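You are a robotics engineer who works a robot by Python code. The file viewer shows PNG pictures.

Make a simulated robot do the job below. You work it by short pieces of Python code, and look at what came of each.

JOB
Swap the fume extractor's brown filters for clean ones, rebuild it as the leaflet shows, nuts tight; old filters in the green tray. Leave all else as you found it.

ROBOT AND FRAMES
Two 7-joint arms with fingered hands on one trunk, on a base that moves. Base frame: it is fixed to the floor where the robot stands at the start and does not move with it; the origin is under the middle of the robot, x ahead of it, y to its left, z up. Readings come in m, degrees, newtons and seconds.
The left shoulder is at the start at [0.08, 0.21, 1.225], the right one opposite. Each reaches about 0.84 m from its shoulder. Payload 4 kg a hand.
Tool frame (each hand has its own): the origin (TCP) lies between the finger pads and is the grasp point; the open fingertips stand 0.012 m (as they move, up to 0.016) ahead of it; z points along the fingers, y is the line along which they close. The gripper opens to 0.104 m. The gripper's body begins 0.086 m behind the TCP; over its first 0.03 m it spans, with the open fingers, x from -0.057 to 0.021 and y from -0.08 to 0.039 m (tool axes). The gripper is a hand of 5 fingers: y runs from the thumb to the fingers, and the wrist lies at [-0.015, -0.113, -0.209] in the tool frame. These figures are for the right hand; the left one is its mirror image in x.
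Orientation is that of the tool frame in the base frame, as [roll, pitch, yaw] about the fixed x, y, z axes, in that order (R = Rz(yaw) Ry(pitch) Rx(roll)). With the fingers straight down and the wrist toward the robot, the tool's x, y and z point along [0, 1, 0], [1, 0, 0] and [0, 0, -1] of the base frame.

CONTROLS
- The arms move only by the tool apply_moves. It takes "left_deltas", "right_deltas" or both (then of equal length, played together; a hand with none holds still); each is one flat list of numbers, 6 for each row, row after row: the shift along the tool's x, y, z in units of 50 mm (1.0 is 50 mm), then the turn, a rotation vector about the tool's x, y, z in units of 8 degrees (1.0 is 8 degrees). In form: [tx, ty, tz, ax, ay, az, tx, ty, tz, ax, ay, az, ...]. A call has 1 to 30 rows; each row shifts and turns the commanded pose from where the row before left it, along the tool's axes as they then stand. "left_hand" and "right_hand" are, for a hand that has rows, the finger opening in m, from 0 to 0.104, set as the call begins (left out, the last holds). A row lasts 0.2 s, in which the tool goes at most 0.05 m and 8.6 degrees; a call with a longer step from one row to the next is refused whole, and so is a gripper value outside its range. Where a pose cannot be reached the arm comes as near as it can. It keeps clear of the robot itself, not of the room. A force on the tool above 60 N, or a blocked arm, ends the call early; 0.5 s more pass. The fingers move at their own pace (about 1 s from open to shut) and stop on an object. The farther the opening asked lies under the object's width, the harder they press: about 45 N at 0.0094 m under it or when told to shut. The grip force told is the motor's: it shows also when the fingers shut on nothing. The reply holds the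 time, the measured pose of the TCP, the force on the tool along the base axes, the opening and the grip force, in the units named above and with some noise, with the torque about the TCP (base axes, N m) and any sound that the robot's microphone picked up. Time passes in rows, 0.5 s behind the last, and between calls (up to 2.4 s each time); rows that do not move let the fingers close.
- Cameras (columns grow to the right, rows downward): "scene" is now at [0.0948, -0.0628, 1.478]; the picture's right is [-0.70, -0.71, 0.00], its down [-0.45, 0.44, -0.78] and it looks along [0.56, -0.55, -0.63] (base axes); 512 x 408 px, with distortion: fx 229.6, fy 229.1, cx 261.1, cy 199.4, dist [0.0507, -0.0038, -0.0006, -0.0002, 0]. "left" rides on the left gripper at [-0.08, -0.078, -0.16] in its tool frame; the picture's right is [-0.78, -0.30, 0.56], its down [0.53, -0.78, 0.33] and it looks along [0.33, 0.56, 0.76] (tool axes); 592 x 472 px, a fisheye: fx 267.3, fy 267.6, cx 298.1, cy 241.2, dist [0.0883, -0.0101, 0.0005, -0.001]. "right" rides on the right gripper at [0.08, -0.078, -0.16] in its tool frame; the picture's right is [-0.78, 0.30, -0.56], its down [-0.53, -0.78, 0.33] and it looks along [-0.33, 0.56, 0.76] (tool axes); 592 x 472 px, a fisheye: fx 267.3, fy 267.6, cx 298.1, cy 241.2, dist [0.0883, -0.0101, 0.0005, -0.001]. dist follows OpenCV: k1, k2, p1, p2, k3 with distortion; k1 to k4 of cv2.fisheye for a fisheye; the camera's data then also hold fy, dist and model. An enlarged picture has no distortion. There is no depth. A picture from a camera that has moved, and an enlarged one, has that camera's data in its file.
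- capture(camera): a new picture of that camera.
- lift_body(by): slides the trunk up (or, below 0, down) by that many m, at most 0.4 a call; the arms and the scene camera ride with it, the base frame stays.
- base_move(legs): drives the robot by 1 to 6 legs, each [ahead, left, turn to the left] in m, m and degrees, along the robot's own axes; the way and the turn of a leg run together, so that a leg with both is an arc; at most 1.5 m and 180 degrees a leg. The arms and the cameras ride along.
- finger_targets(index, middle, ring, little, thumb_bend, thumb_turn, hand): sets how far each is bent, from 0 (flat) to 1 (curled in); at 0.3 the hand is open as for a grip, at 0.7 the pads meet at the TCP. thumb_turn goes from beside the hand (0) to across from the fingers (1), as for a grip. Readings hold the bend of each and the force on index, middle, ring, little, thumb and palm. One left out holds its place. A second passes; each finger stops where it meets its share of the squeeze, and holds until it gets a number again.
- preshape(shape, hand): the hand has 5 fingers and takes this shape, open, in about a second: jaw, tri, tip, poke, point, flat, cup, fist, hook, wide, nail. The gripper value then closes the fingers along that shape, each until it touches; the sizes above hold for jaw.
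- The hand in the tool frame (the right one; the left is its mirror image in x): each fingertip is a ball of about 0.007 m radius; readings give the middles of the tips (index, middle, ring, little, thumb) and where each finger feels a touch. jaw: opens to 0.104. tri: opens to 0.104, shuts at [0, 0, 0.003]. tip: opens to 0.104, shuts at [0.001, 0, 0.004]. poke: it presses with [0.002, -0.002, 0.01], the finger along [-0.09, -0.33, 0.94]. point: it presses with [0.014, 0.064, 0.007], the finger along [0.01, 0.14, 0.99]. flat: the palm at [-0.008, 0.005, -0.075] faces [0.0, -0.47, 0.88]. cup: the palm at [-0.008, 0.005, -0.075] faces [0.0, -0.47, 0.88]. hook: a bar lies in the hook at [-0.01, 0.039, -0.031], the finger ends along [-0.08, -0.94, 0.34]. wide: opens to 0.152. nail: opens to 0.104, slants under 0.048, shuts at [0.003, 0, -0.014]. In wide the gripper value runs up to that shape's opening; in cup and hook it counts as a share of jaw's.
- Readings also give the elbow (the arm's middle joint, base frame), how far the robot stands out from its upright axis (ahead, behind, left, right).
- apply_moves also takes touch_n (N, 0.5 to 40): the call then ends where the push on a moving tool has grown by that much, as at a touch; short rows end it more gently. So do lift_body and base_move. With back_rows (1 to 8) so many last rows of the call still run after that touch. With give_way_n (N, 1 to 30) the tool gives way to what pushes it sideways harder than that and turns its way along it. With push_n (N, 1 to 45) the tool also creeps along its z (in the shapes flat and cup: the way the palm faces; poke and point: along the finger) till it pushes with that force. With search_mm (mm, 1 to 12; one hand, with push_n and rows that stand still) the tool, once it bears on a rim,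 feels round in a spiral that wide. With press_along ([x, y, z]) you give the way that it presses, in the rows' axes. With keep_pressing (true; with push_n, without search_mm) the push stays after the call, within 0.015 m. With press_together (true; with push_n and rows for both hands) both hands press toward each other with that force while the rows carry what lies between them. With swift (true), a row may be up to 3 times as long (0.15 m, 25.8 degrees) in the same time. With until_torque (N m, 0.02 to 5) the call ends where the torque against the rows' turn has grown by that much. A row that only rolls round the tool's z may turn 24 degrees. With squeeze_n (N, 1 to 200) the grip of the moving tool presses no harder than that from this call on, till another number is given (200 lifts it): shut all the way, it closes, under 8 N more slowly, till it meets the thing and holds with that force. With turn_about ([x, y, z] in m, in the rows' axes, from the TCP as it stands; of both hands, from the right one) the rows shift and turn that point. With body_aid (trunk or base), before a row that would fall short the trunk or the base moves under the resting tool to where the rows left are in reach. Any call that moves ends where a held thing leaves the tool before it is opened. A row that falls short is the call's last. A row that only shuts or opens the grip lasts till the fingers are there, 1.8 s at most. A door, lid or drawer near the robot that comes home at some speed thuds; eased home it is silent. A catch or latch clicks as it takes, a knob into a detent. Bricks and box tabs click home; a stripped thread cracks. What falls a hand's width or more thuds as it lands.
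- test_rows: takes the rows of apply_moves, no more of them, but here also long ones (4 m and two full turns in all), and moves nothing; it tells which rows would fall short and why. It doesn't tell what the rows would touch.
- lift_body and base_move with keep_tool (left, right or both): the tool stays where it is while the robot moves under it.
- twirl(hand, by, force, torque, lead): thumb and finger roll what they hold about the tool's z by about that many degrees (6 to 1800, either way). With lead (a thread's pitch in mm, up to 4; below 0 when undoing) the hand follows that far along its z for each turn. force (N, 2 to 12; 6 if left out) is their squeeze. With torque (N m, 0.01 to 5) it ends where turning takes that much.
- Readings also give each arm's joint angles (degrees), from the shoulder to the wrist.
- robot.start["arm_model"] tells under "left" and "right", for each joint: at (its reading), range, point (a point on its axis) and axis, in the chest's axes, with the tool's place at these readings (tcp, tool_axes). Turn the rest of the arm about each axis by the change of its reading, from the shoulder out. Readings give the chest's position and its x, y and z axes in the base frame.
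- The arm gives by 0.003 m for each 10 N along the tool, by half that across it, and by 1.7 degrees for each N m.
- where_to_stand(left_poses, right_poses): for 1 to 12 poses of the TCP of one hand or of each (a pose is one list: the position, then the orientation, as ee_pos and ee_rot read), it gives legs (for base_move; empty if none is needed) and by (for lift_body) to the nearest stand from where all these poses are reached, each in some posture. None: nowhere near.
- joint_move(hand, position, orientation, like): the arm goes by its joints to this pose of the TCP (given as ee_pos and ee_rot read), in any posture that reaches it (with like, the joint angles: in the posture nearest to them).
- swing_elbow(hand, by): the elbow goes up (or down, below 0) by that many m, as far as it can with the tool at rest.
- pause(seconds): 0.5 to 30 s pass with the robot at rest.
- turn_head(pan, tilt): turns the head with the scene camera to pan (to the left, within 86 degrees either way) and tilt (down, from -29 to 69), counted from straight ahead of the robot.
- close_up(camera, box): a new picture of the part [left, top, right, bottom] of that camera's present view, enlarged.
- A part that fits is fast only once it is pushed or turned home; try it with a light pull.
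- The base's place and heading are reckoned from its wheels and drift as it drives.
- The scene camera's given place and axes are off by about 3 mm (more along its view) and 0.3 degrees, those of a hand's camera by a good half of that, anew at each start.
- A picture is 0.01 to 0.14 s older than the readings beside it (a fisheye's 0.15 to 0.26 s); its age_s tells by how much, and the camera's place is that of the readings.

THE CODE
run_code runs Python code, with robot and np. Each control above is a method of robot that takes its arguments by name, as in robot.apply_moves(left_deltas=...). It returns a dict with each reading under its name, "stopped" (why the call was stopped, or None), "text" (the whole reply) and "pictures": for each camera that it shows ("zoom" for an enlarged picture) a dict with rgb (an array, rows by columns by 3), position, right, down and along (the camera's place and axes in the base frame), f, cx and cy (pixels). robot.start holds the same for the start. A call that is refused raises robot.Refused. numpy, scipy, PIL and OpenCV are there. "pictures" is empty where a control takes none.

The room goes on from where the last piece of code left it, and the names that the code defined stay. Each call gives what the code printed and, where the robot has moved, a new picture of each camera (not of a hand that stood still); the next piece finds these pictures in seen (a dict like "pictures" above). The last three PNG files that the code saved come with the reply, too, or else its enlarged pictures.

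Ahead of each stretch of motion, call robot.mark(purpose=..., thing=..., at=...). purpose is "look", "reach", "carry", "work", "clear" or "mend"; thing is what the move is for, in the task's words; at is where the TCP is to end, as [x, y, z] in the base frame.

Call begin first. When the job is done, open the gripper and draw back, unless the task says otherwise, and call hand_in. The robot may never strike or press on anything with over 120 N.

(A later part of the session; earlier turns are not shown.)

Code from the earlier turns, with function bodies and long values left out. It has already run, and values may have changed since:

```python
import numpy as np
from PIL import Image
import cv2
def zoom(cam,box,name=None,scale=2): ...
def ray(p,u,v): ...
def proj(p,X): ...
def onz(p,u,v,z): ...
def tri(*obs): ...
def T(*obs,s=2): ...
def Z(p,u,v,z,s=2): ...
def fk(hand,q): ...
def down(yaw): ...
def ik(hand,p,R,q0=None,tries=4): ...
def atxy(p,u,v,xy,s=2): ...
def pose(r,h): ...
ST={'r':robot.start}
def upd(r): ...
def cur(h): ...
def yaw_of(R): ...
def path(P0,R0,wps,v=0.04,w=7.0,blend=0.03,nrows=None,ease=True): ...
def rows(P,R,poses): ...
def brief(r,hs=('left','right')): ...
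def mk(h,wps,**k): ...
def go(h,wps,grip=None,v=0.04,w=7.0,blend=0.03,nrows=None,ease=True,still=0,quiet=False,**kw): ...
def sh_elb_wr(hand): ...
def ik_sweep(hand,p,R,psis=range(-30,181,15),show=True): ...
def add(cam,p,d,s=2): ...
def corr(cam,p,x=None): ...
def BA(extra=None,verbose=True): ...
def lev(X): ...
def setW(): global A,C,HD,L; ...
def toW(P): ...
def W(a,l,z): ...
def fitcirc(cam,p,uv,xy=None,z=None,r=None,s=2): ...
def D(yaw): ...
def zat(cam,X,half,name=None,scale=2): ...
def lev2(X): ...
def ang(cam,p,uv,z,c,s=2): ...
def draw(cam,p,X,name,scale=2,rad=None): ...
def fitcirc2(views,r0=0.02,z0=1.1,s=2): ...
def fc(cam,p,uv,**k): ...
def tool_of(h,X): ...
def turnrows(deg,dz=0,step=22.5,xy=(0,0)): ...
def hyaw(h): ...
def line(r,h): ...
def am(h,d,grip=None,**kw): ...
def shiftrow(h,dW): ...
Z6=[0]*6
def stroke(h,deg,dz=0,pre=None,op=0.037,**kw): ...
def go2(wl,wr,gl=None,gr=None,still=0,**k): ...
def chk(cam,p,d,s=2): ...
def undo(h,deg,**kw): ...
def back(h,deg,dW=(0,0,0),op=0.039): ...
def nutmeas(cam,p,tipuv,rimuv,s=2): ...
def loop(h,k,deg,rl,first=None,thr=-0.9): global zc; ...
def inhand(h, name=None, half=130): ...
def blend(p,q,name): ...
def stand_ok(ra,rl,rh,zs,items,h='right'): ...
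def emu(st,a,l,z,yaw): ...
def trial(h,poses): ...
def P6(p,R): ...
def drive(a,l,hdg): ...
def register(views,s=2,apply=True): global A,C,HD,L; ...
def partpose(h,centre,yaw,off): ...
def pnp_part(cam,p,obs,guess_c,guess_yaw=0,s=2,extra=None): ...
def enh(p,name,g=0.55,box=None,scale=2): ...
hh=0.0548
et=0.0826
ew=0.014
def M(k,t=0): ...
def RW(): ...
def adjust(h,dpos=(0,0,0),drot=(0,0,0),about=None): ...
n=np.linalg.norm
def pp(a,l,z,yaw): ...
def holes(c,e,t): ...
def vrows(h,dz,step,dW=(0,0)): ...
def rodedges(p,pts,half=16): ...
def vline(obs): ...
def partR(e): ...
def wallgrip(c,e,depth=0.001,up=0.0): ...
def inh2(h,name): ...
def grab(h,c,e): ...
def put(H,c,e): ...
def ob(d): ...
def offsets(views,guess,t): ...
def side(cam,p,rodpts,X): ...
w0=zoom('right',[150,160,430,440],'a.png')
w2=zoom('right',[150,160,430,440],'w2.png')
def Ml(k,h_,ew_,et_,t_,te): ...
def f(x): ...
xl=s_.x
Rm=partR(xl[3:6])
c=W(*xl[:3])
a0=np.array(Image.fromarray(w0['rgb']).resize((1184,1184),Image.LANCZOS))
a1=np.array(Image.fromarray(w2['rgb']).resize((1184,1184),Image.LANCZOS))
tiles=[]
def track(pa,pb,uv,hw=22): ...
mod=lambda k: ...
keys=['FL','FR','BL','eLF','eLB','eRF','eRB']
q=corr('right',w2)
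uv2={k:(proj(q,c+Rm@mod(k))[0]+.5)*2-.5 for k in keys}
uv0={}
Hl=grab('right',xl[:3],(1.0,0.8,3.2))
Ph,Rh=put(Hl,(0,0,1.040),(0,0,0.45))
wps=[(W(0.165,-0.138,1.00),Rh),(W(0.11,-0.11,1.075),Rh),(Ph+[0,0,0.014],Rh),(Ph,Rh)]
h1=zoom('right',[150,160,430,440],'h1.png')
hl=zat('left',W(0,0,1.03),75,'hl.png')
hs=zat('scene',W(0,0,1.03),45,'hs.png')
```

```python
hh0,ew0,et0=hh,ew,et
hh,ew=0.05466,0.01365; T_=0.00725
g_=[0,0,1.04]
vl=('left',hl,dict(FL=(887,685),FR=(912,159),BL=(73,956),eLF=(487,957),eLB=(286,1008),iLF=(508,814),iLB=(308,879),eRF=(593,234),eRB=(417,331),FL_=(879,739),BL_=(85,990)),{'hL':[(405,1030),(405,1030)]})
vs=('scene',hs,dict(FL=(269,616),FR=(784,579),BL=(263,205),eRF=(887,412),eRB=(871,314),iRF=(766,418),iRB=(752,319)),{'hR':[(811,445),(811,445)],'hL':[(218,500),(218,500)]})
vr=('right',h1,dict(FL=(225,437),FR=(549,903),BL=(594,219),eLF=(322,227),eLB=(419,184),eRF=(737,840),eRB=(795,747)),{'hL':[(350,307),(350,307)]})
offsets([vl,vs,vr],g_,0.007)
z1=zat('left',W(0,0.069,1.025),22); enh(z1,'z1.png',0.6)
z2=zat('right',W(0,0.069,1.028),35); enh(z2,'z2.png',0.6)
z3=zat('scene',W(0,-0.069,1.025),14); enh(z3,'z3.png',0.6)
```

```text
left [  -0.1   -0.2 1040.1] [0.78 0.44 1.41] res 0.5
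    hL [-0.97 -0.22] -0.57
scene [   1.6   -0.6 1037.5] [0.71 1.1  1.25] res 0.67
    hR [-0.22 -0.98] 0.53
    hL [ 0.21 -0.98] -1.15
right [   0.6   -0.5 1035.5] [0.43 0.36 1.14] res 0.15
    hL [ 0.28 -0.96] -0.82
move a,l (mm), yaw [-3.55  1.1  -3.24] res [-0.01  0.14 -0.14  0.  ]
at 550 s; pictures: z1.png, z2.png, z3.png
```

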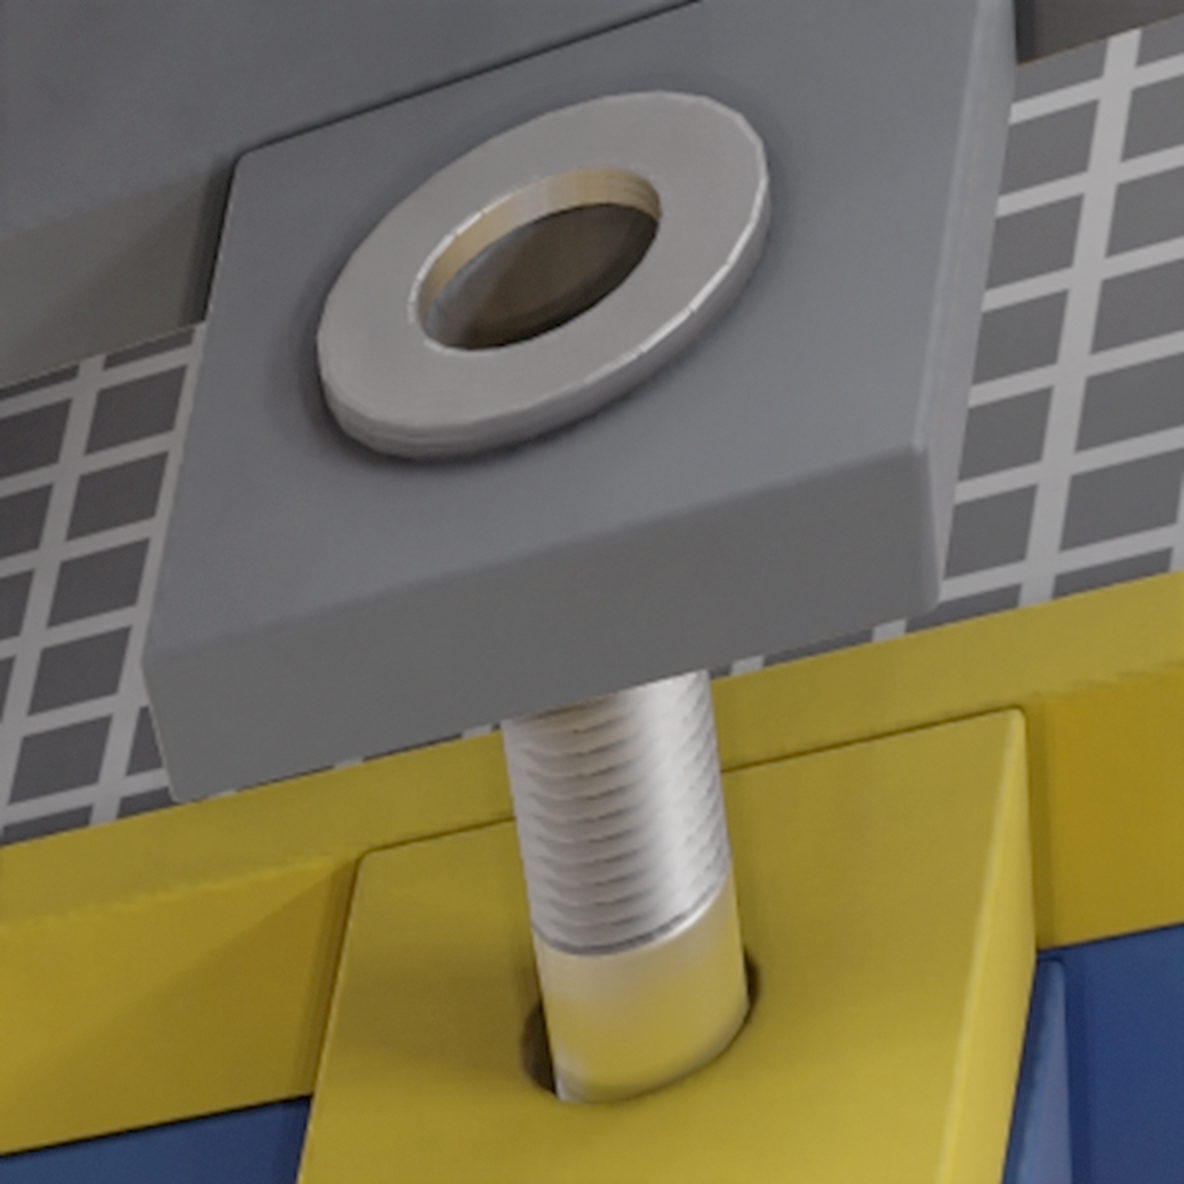

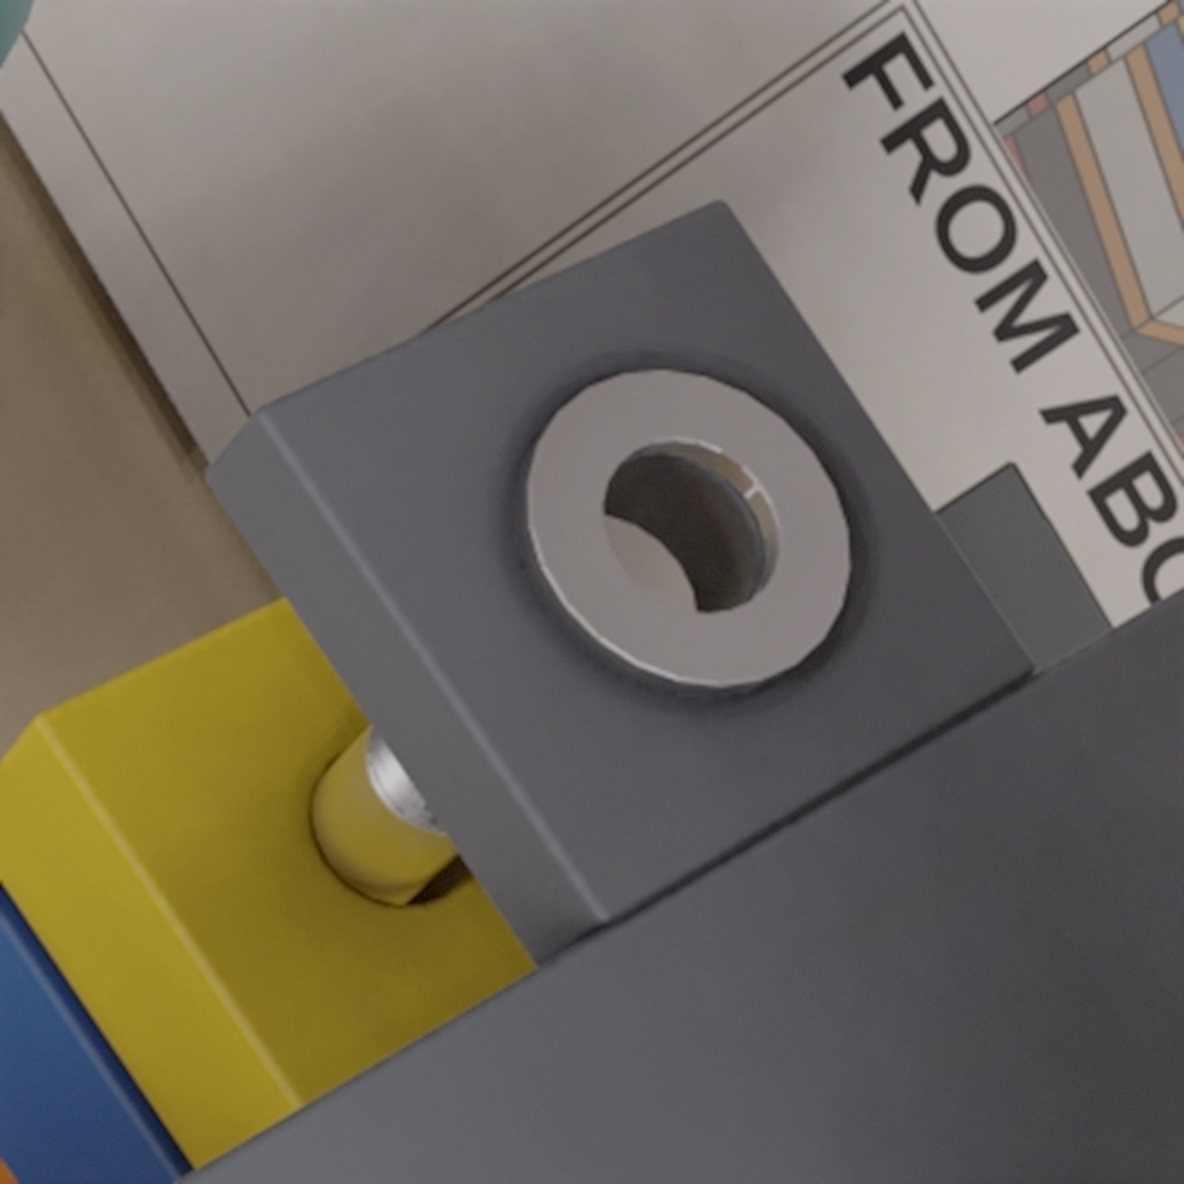

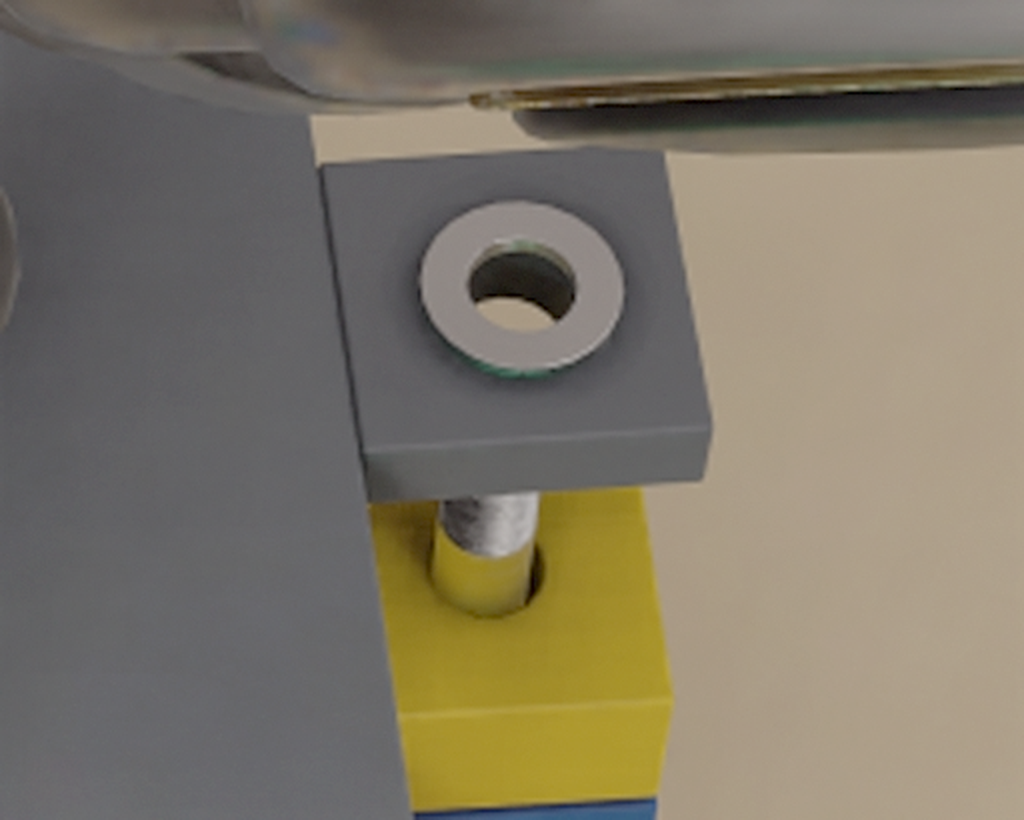

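```python
def rodplane(cam,p,e1,e2):
    q=corr(cam,p); ns=[]
    for e in (e1,e2):
        ds=[ray(q,(u+.5)/2-.5,(v+.5)/2-.5) for u,v in e]; o=ds[0][0]
        nn=np.mean([np.cross(d,[0,0,1.])/n(np.cross(d,[0,0,1.])) for _,d in ds],0); ns.append(nn/n(nn))
    nn=ns[0]+ns[1]; nn/=n(nn); return o,nn
def rep(cam,p,main,pts,key,e1,e2,wuv):
    c,e,res=pnp_part(cam,main[1],ob(main[2]),[0,0,1.04],0,extra=[(cam,p,ob(pts))]*3)
    o,nn=rodplane(cam,p,e1,e2); X=W(*c)+partR(e)@np.array(M(key,0.007))
    oo,d=ray(corr(cam,p),(wuv[0]+.5)/2-.5,(wuv[1]+.5)/2-.5); Rm=partR(e); o2=Rm.T@(oo-W(*c)); d2=Rm.T@d; Xw=o2+d2*(0.0018-o2[2])/d2[2]
    print(cam,np.round(c*1000,1),np.round(e,2),'res',res.max(),key,'n',np.round([nn[:2]@A,nn[:2]@L],2),'rod-hole',round((o-X)@nn*1000,2),'washer in lid',np.round(Xw*1000,2))
rep('left',z1,vl,dict(eLF=(920,446),eLB=(148,657),iLB=(240,155),eLF_=(938,610),eLB_=(175,801)),'hL',[(503,725),(556,1095)],[(707,675),(749,1000)],(541,259))
rep('right',z2,vr,dict(eLF=(263,410),eLB=(722,200),iLF=(606,922),iLB=(1033,670),eLF_=(207,478)),'hL',[(370,728),(330,770)],[(457,855),(412,898)],(689,527))
rep('scene',z3,vs,dict(eRF=(712,425),eRB=(664,148),iRF=(366,453),iRB=(322,165)),'hR',[(440,500),(433,570)],[(538,495),(528,590)],(522,285))
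# yellow frame in the same pictures, for the yaw
hh,ew=hh0,ew0
print(pnp_part('scene',hs,ob(dict(FL=(285,707),FR=(773,673),eLF=(161,547),eRF=(874,505),eRB=(864,432))),[0,0,1.0],0))
print(pnp_part('left',hl,ob(dict(FL=(828,951),BL=(131,1106),iLF=(514,1027),iLB=(337,1063))),[0,0,1.0],0))
print(pnp_part('right',h1,ob(dict(FL=(184,480),FR=(455,875),eLF=(273,291),eRF=(636,828))),[0,0,1.0],0))
hh,ew=0.05466,0.01365
```

```text
left [  -0.1    0.3 1040.4] [0.82 0.5  1.39] res 0.63 hL n [-0.97 -0.22] rod-hole -0.49 washer in lid [ 0.54 68.83  1.8 ]
right [   0.4   -0.1 1035.8] [0.3  0.38 1.09] res 0.43 hL n [ 0.27 -0.96] rod-hole 0.05 washer in lid [ 0.56 68.83  1.8 ]
scene [   1.5   -0.8 1037.7] [0.69 1.1  1.28] res 0.84 hR n [-0.21 -0.98] rod-hole -0.09 washer in lid [ -0.18 -69.05   1.8 ]
(array([-0.0008, -0.001 ,  0.9972]), array([0.5223, 5.0547, 0.2117]), array([1.86, 0.73, 1.36, 2.85, 2.59]))
(array([-0.0025,  0.0015,  1.0054]), array([-2.9666,  2.0689, -1.9768]), array([0.43, 0.31, 0.66, 0.31]))
(array([ 0.0003, -0.001 ,  0.9981]), array([ 0.8445, -4.2514,  0.7711]), array([0.51, 0.14, 0.41, 0.1 ]))
at 550 s; pictures: none, as the robot has not moved
```

```python
P1,R1=adjust('right',(-0.00045,0.0002,-0.003),(-0.4,-0.4,-0.8),about=(0,0,1.036))
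# commanded pose lags by stiction; rows are relative to it
robot.mark(purpose='carry',thing='lid with washers',at=[float(x) for x in W(0.001,0.002,1.021)])
P0,R0=cur('right')
poses=[(P1+[0,0,0.001],R1),(P1,R1)]+[(P1-[0,0,0.002*k],R1) for k in range(1,5)]
r=am('right',rows(P0,R0,poses)+Z6,touch_n=3)
brief(r,('right',))
h1=zoom('right',[150,160,430,440],'h1.png')
z1=zat('left',W(0,0.069,1.025),22); enh(z1,'z1.png',0.6)
z3=zat('scene',W(0,-0.069,1.025),14); enh(z3,'z3.png',0.6)
```

```text
551.9 W [0.0002 0.0016 1.0419] yaw 27.6 F [0.1, 0.4, -0.7] Tz 0.01 w 0.0304 ff [9.1, 10.4, 0.0, 0.1, 19.0, 0.0] 
t 551.9 stopped: None
  right pos [ 0.554  -0.5785  1.0419] ('W', array([0.0002, 0.0016, 1.0419])) rot [179.4, 1.9, 99.3] F [0.1, 0.4, -0.7] T [0.04, -0.02, 0.01] w 0.0304 g 19.5 ff [9.1, 10.4, 0.0, 0.1, 19.0, 0.0] q [29.2, 83.4, -96.0, 116.6, 46.2, -72.7, 67.4]
  note: right joints allow a turn about the tool's z of: [110.0, -210.0]
at 552 s; pictures: scene, right, h1.png, z1.png, z3.png
```

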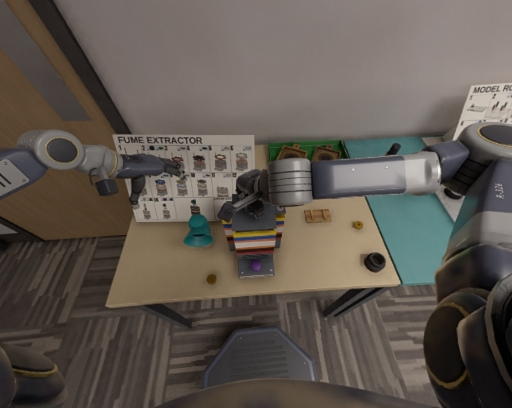

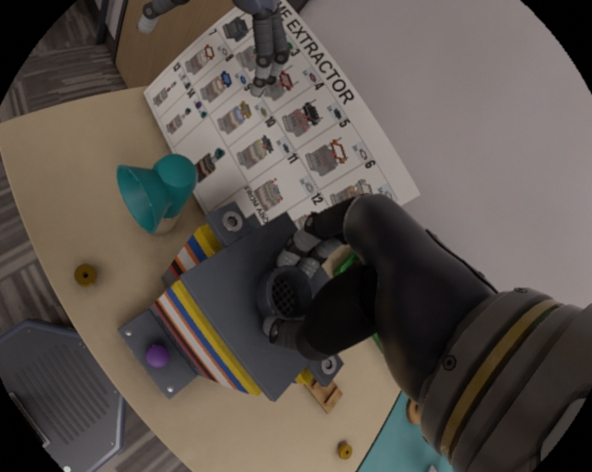

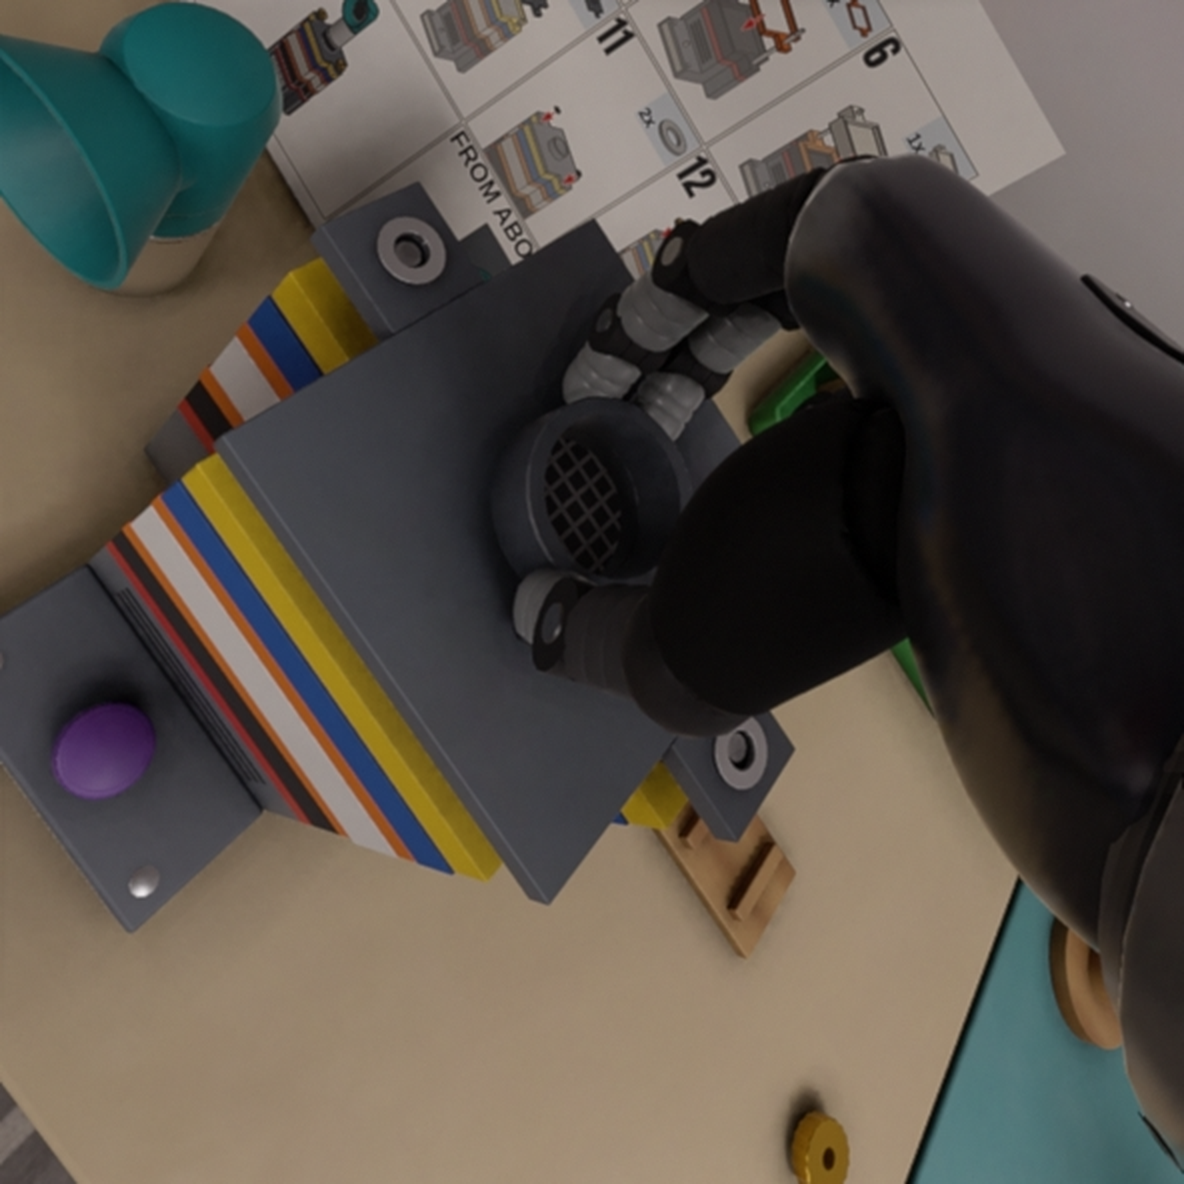

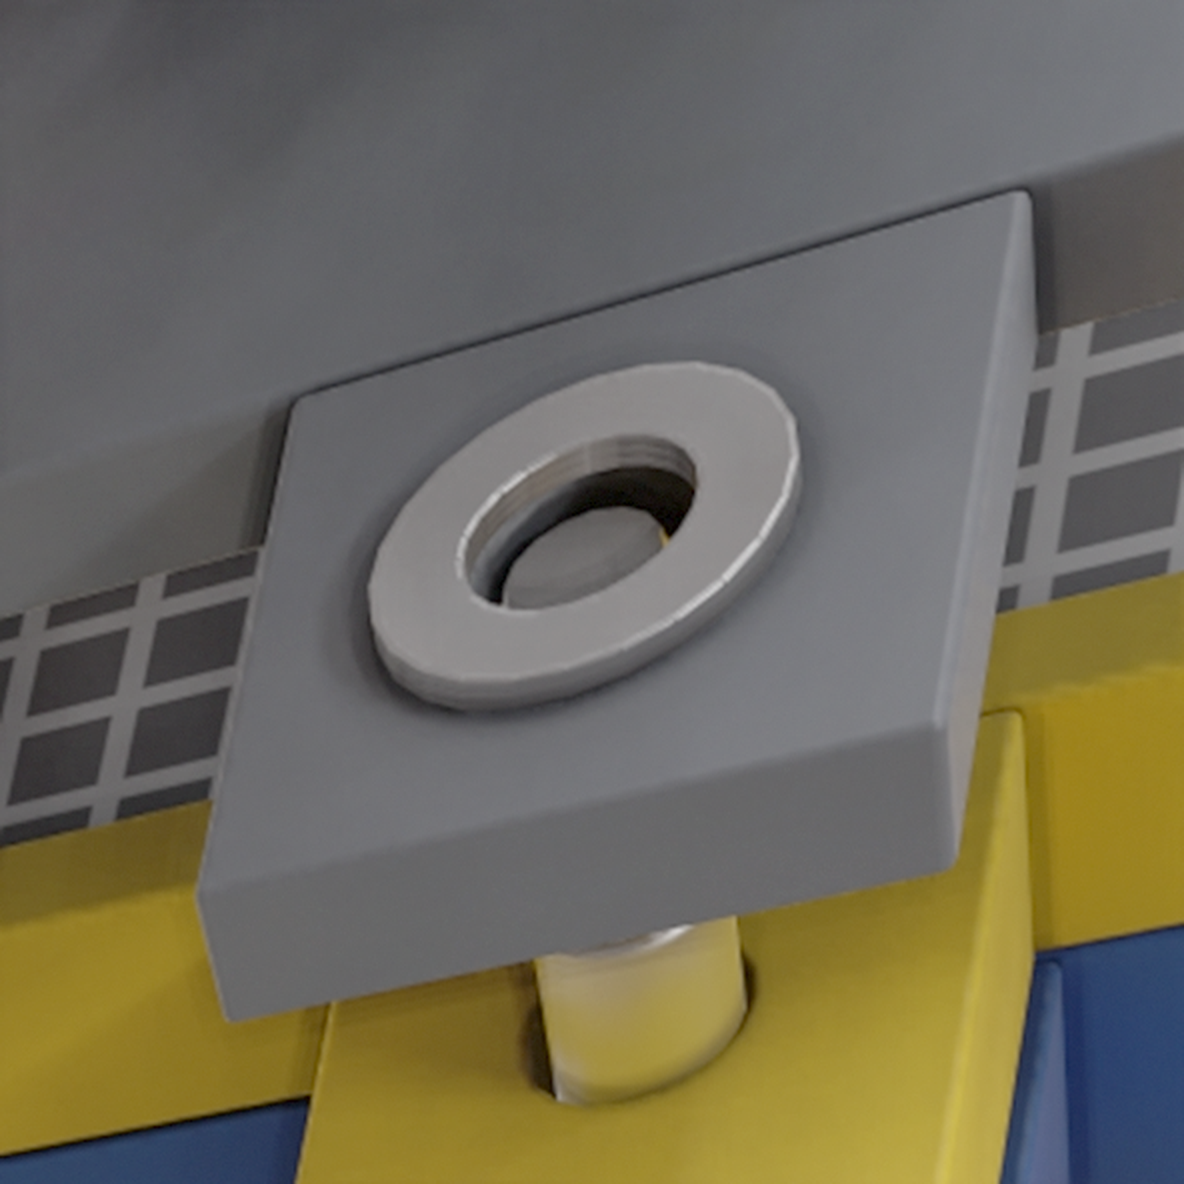

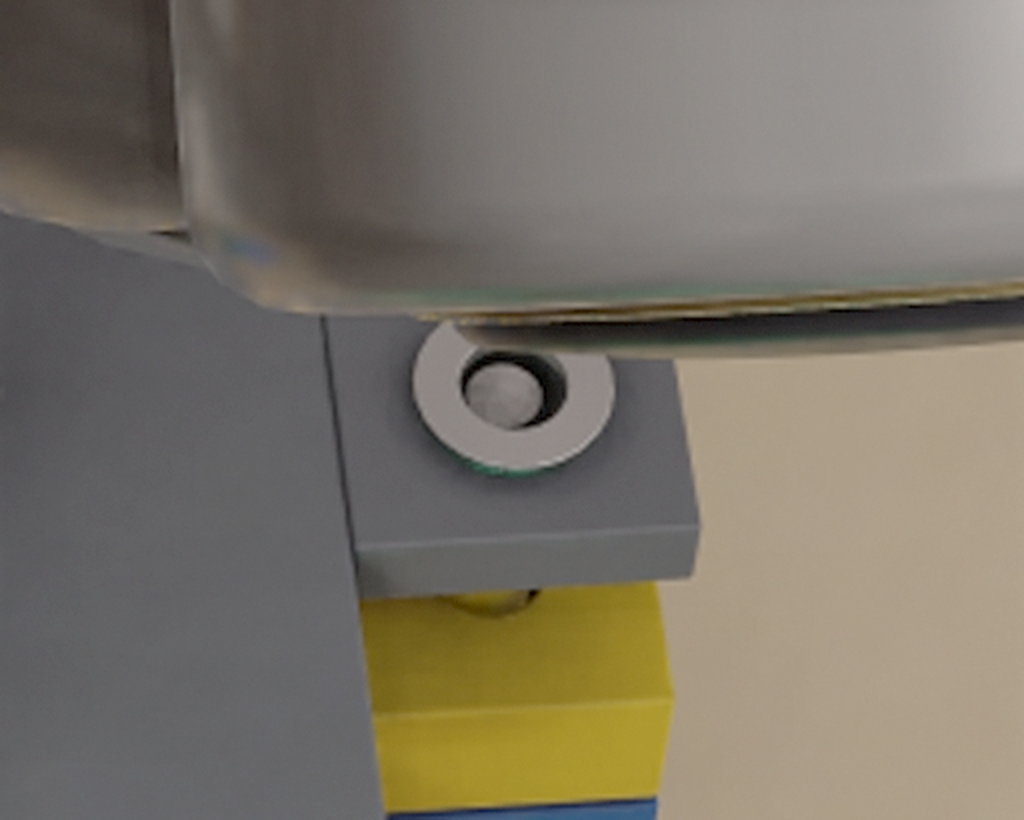

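```python
r=am('right',vrows('right',-0.006,0.0012,(0.0002,0.0002))+vrows('right',-0.017,0.002),touch_n=3)
brief(r,('right',))
h1=zoom('right',[150,160,430,440],'h1.png')
hl=zat('left',W(0,0,1.02),75,'hl.png')
hs=zat('scene',W(0,0,1.01),45,'hs.png')
```

```text
554.6 W [0.0018 0.0014 1.0307] yaw 27.6 F [-0.2, 0.8, -2.1] Tz 0.05 w 0.0309 ff [9.3, 10.5, 0.1, 0.0, 18.9, 0.0] ["stopped in row 11 (right hand): the force on the tool changed by as much as was asked; the commanded pose now lies on the row's line, as far along as the tool got"]
t 554.6 stopped: stopped in row 11 (right hand): the force on the tool changed by as much as was asked; the commanded pose now lies on the row's line, as far along as the tool got
  right pos [ 0.5555 -0.5792  1.0307] ('W', array([0.0018, 0.0014, 1.0307])) rot [179.4, 1.9, 99.3] F [-0.2, 0.8, -2.1] T [-0.02, 0.04, 0.05] w 0.0309 g 20.4 ff [9.3, 10.5, 0.1, 0.0, 18.9, 0.0] q [29.5, 81.8, -97.5, 116.3, 44.1, -71.8, 67.5]
  note: right joints allow a turn about the tool's z of: [110.0, -210.0] | stopped in row 11 (right hand): the force on the tool changed by as much as was asked; the commanded pose now lies on the row's line, as far along as the tool got
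at 555 s; pictures: scene, right, h1.png, hl.png, hs.png
```

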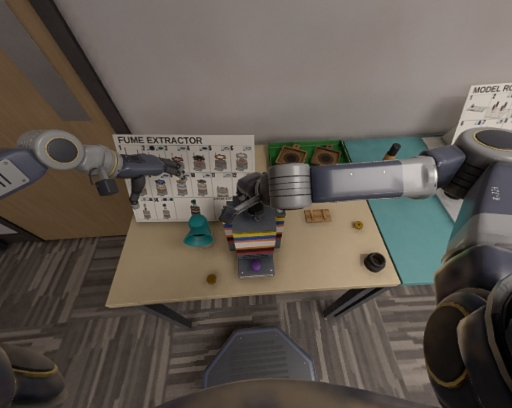

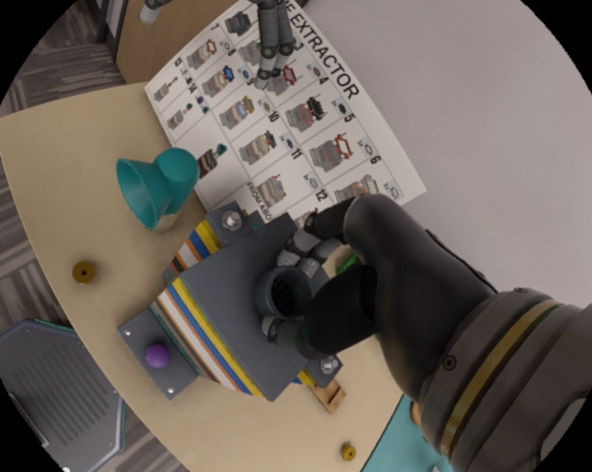

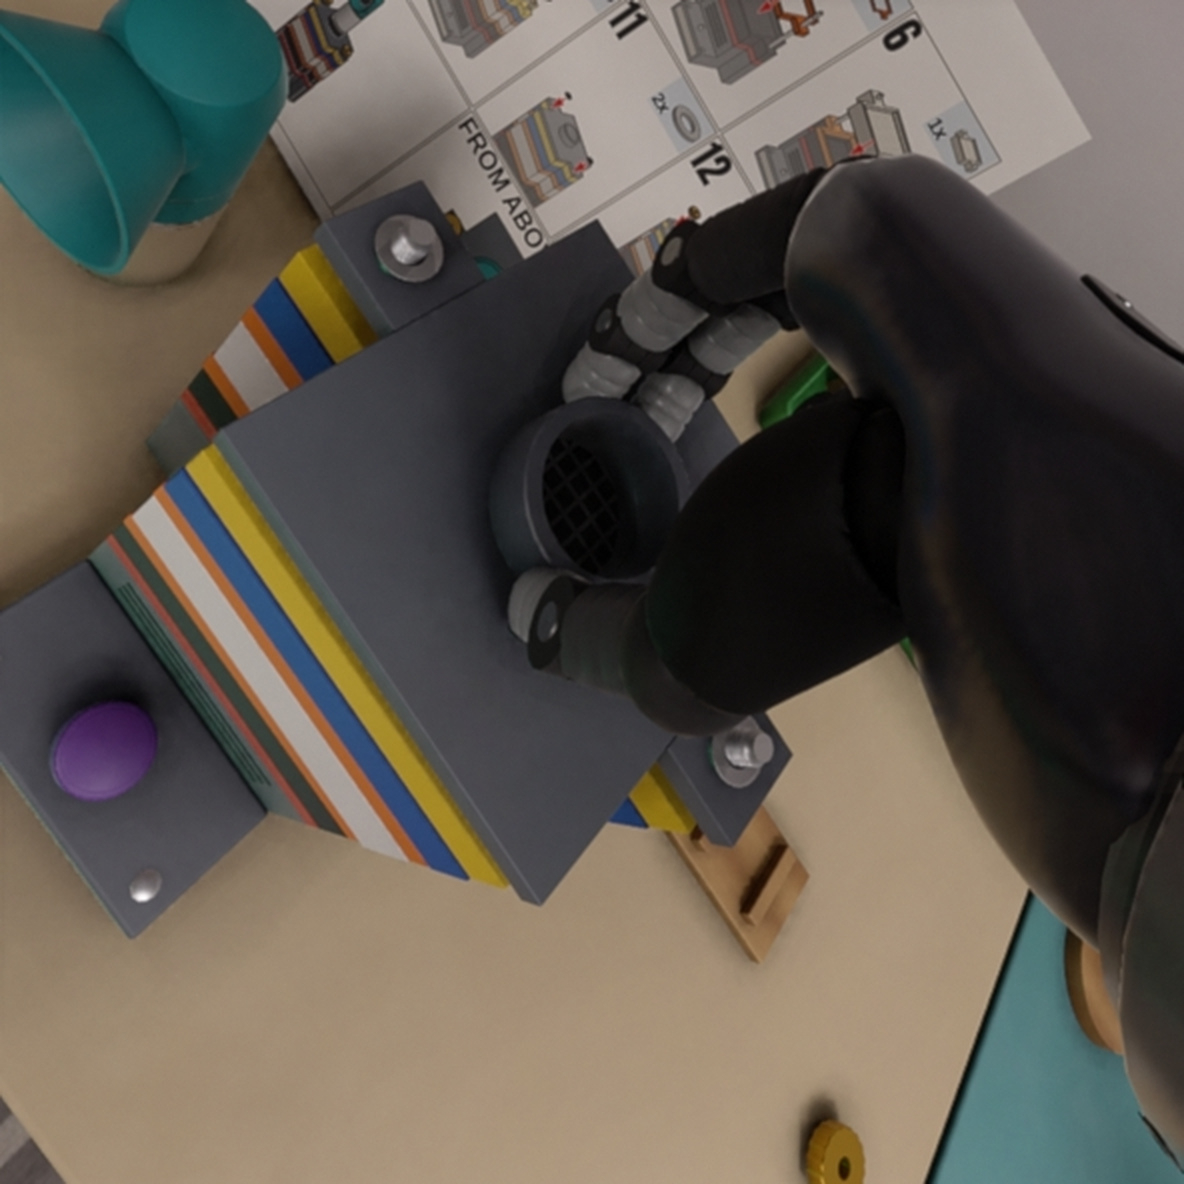

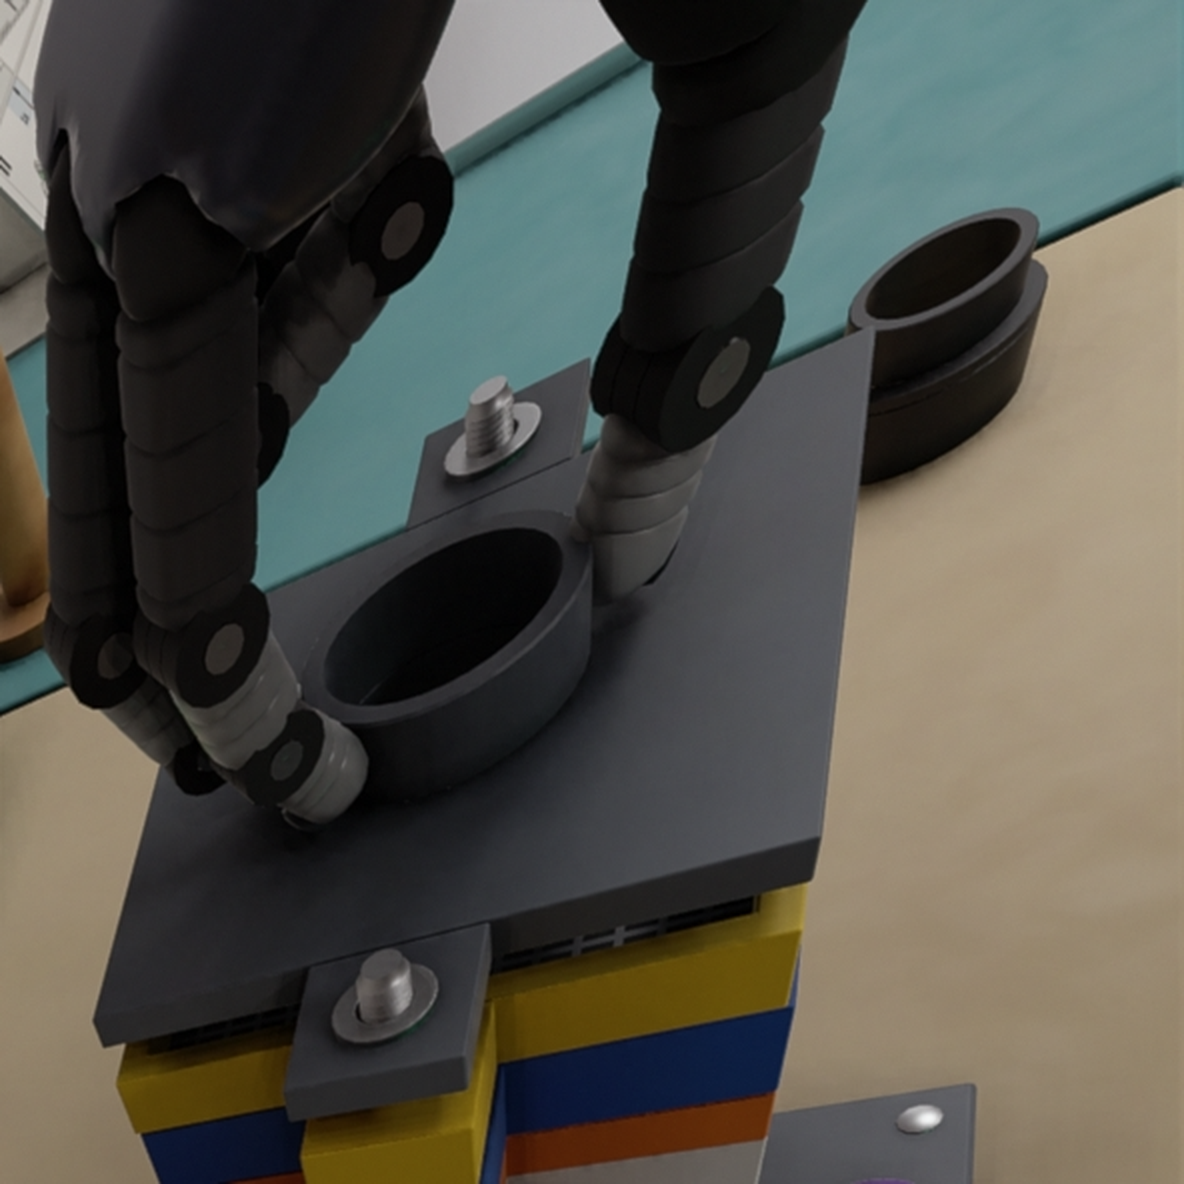

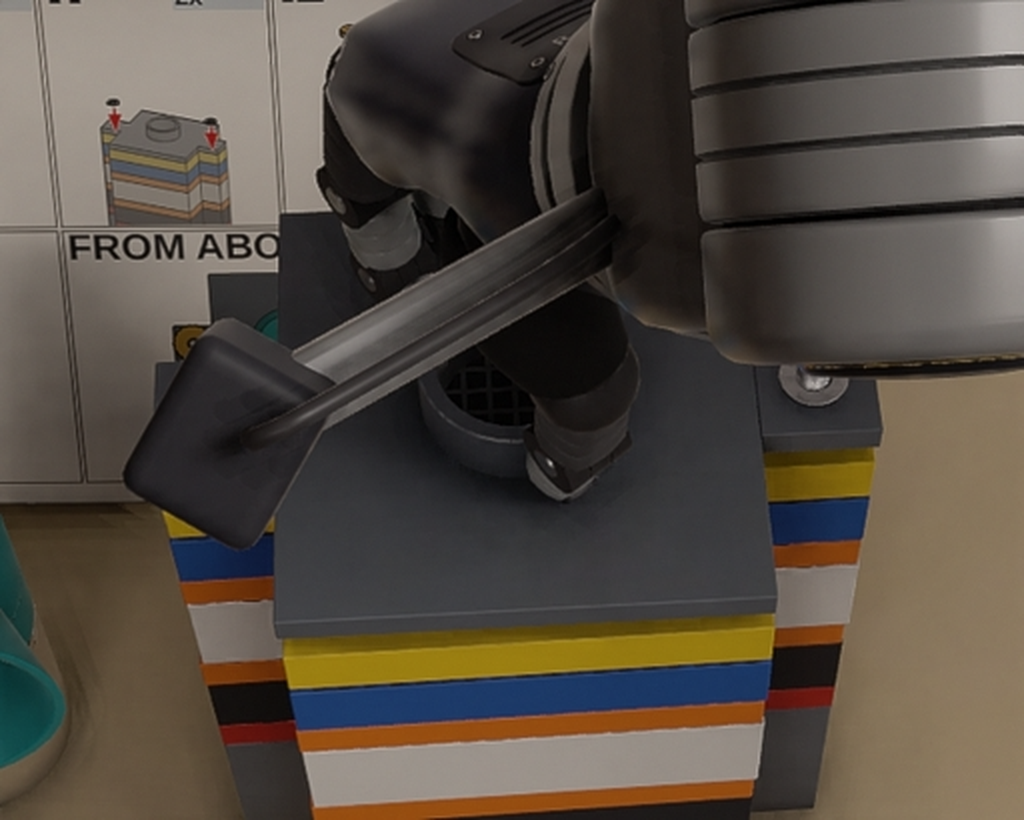

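```python
z1=zat('left',W(0,0.069,1.015),22); enh(z1,'z1.png',0.6)
z2=zat('right',W(0,0.069,1.018),35); enh(z2,'z2.png',0.6)
z4=zat('right',W(0,-0.069,1.018),28); enh(z4,'z4.png',0.6)
z5=zat('left',W(0,-0.069,1.018),16); enh(z5,'z5.png',0.6)
im=Image.new('RGB',(1600,1600))
for i,nm in enumerate(['z1.png','z2.png','z4.png','z5.png']): im.paste(Image.open(nm).resize((800,800),Image.LANCZOS),((i%2)*800,(i//2)*800))
import os
for nm in ['z1.png','z2.png','z4.png','z5.png']: os.remove(nm)
enh(z2,'z2b.png',0.6); enh(z4,'z4b.png',0.6); enh(z1,'z1b.png',0.6)
```

```text
at 555 s; pictures: z2b.png, z4b.png, z1b.png
```

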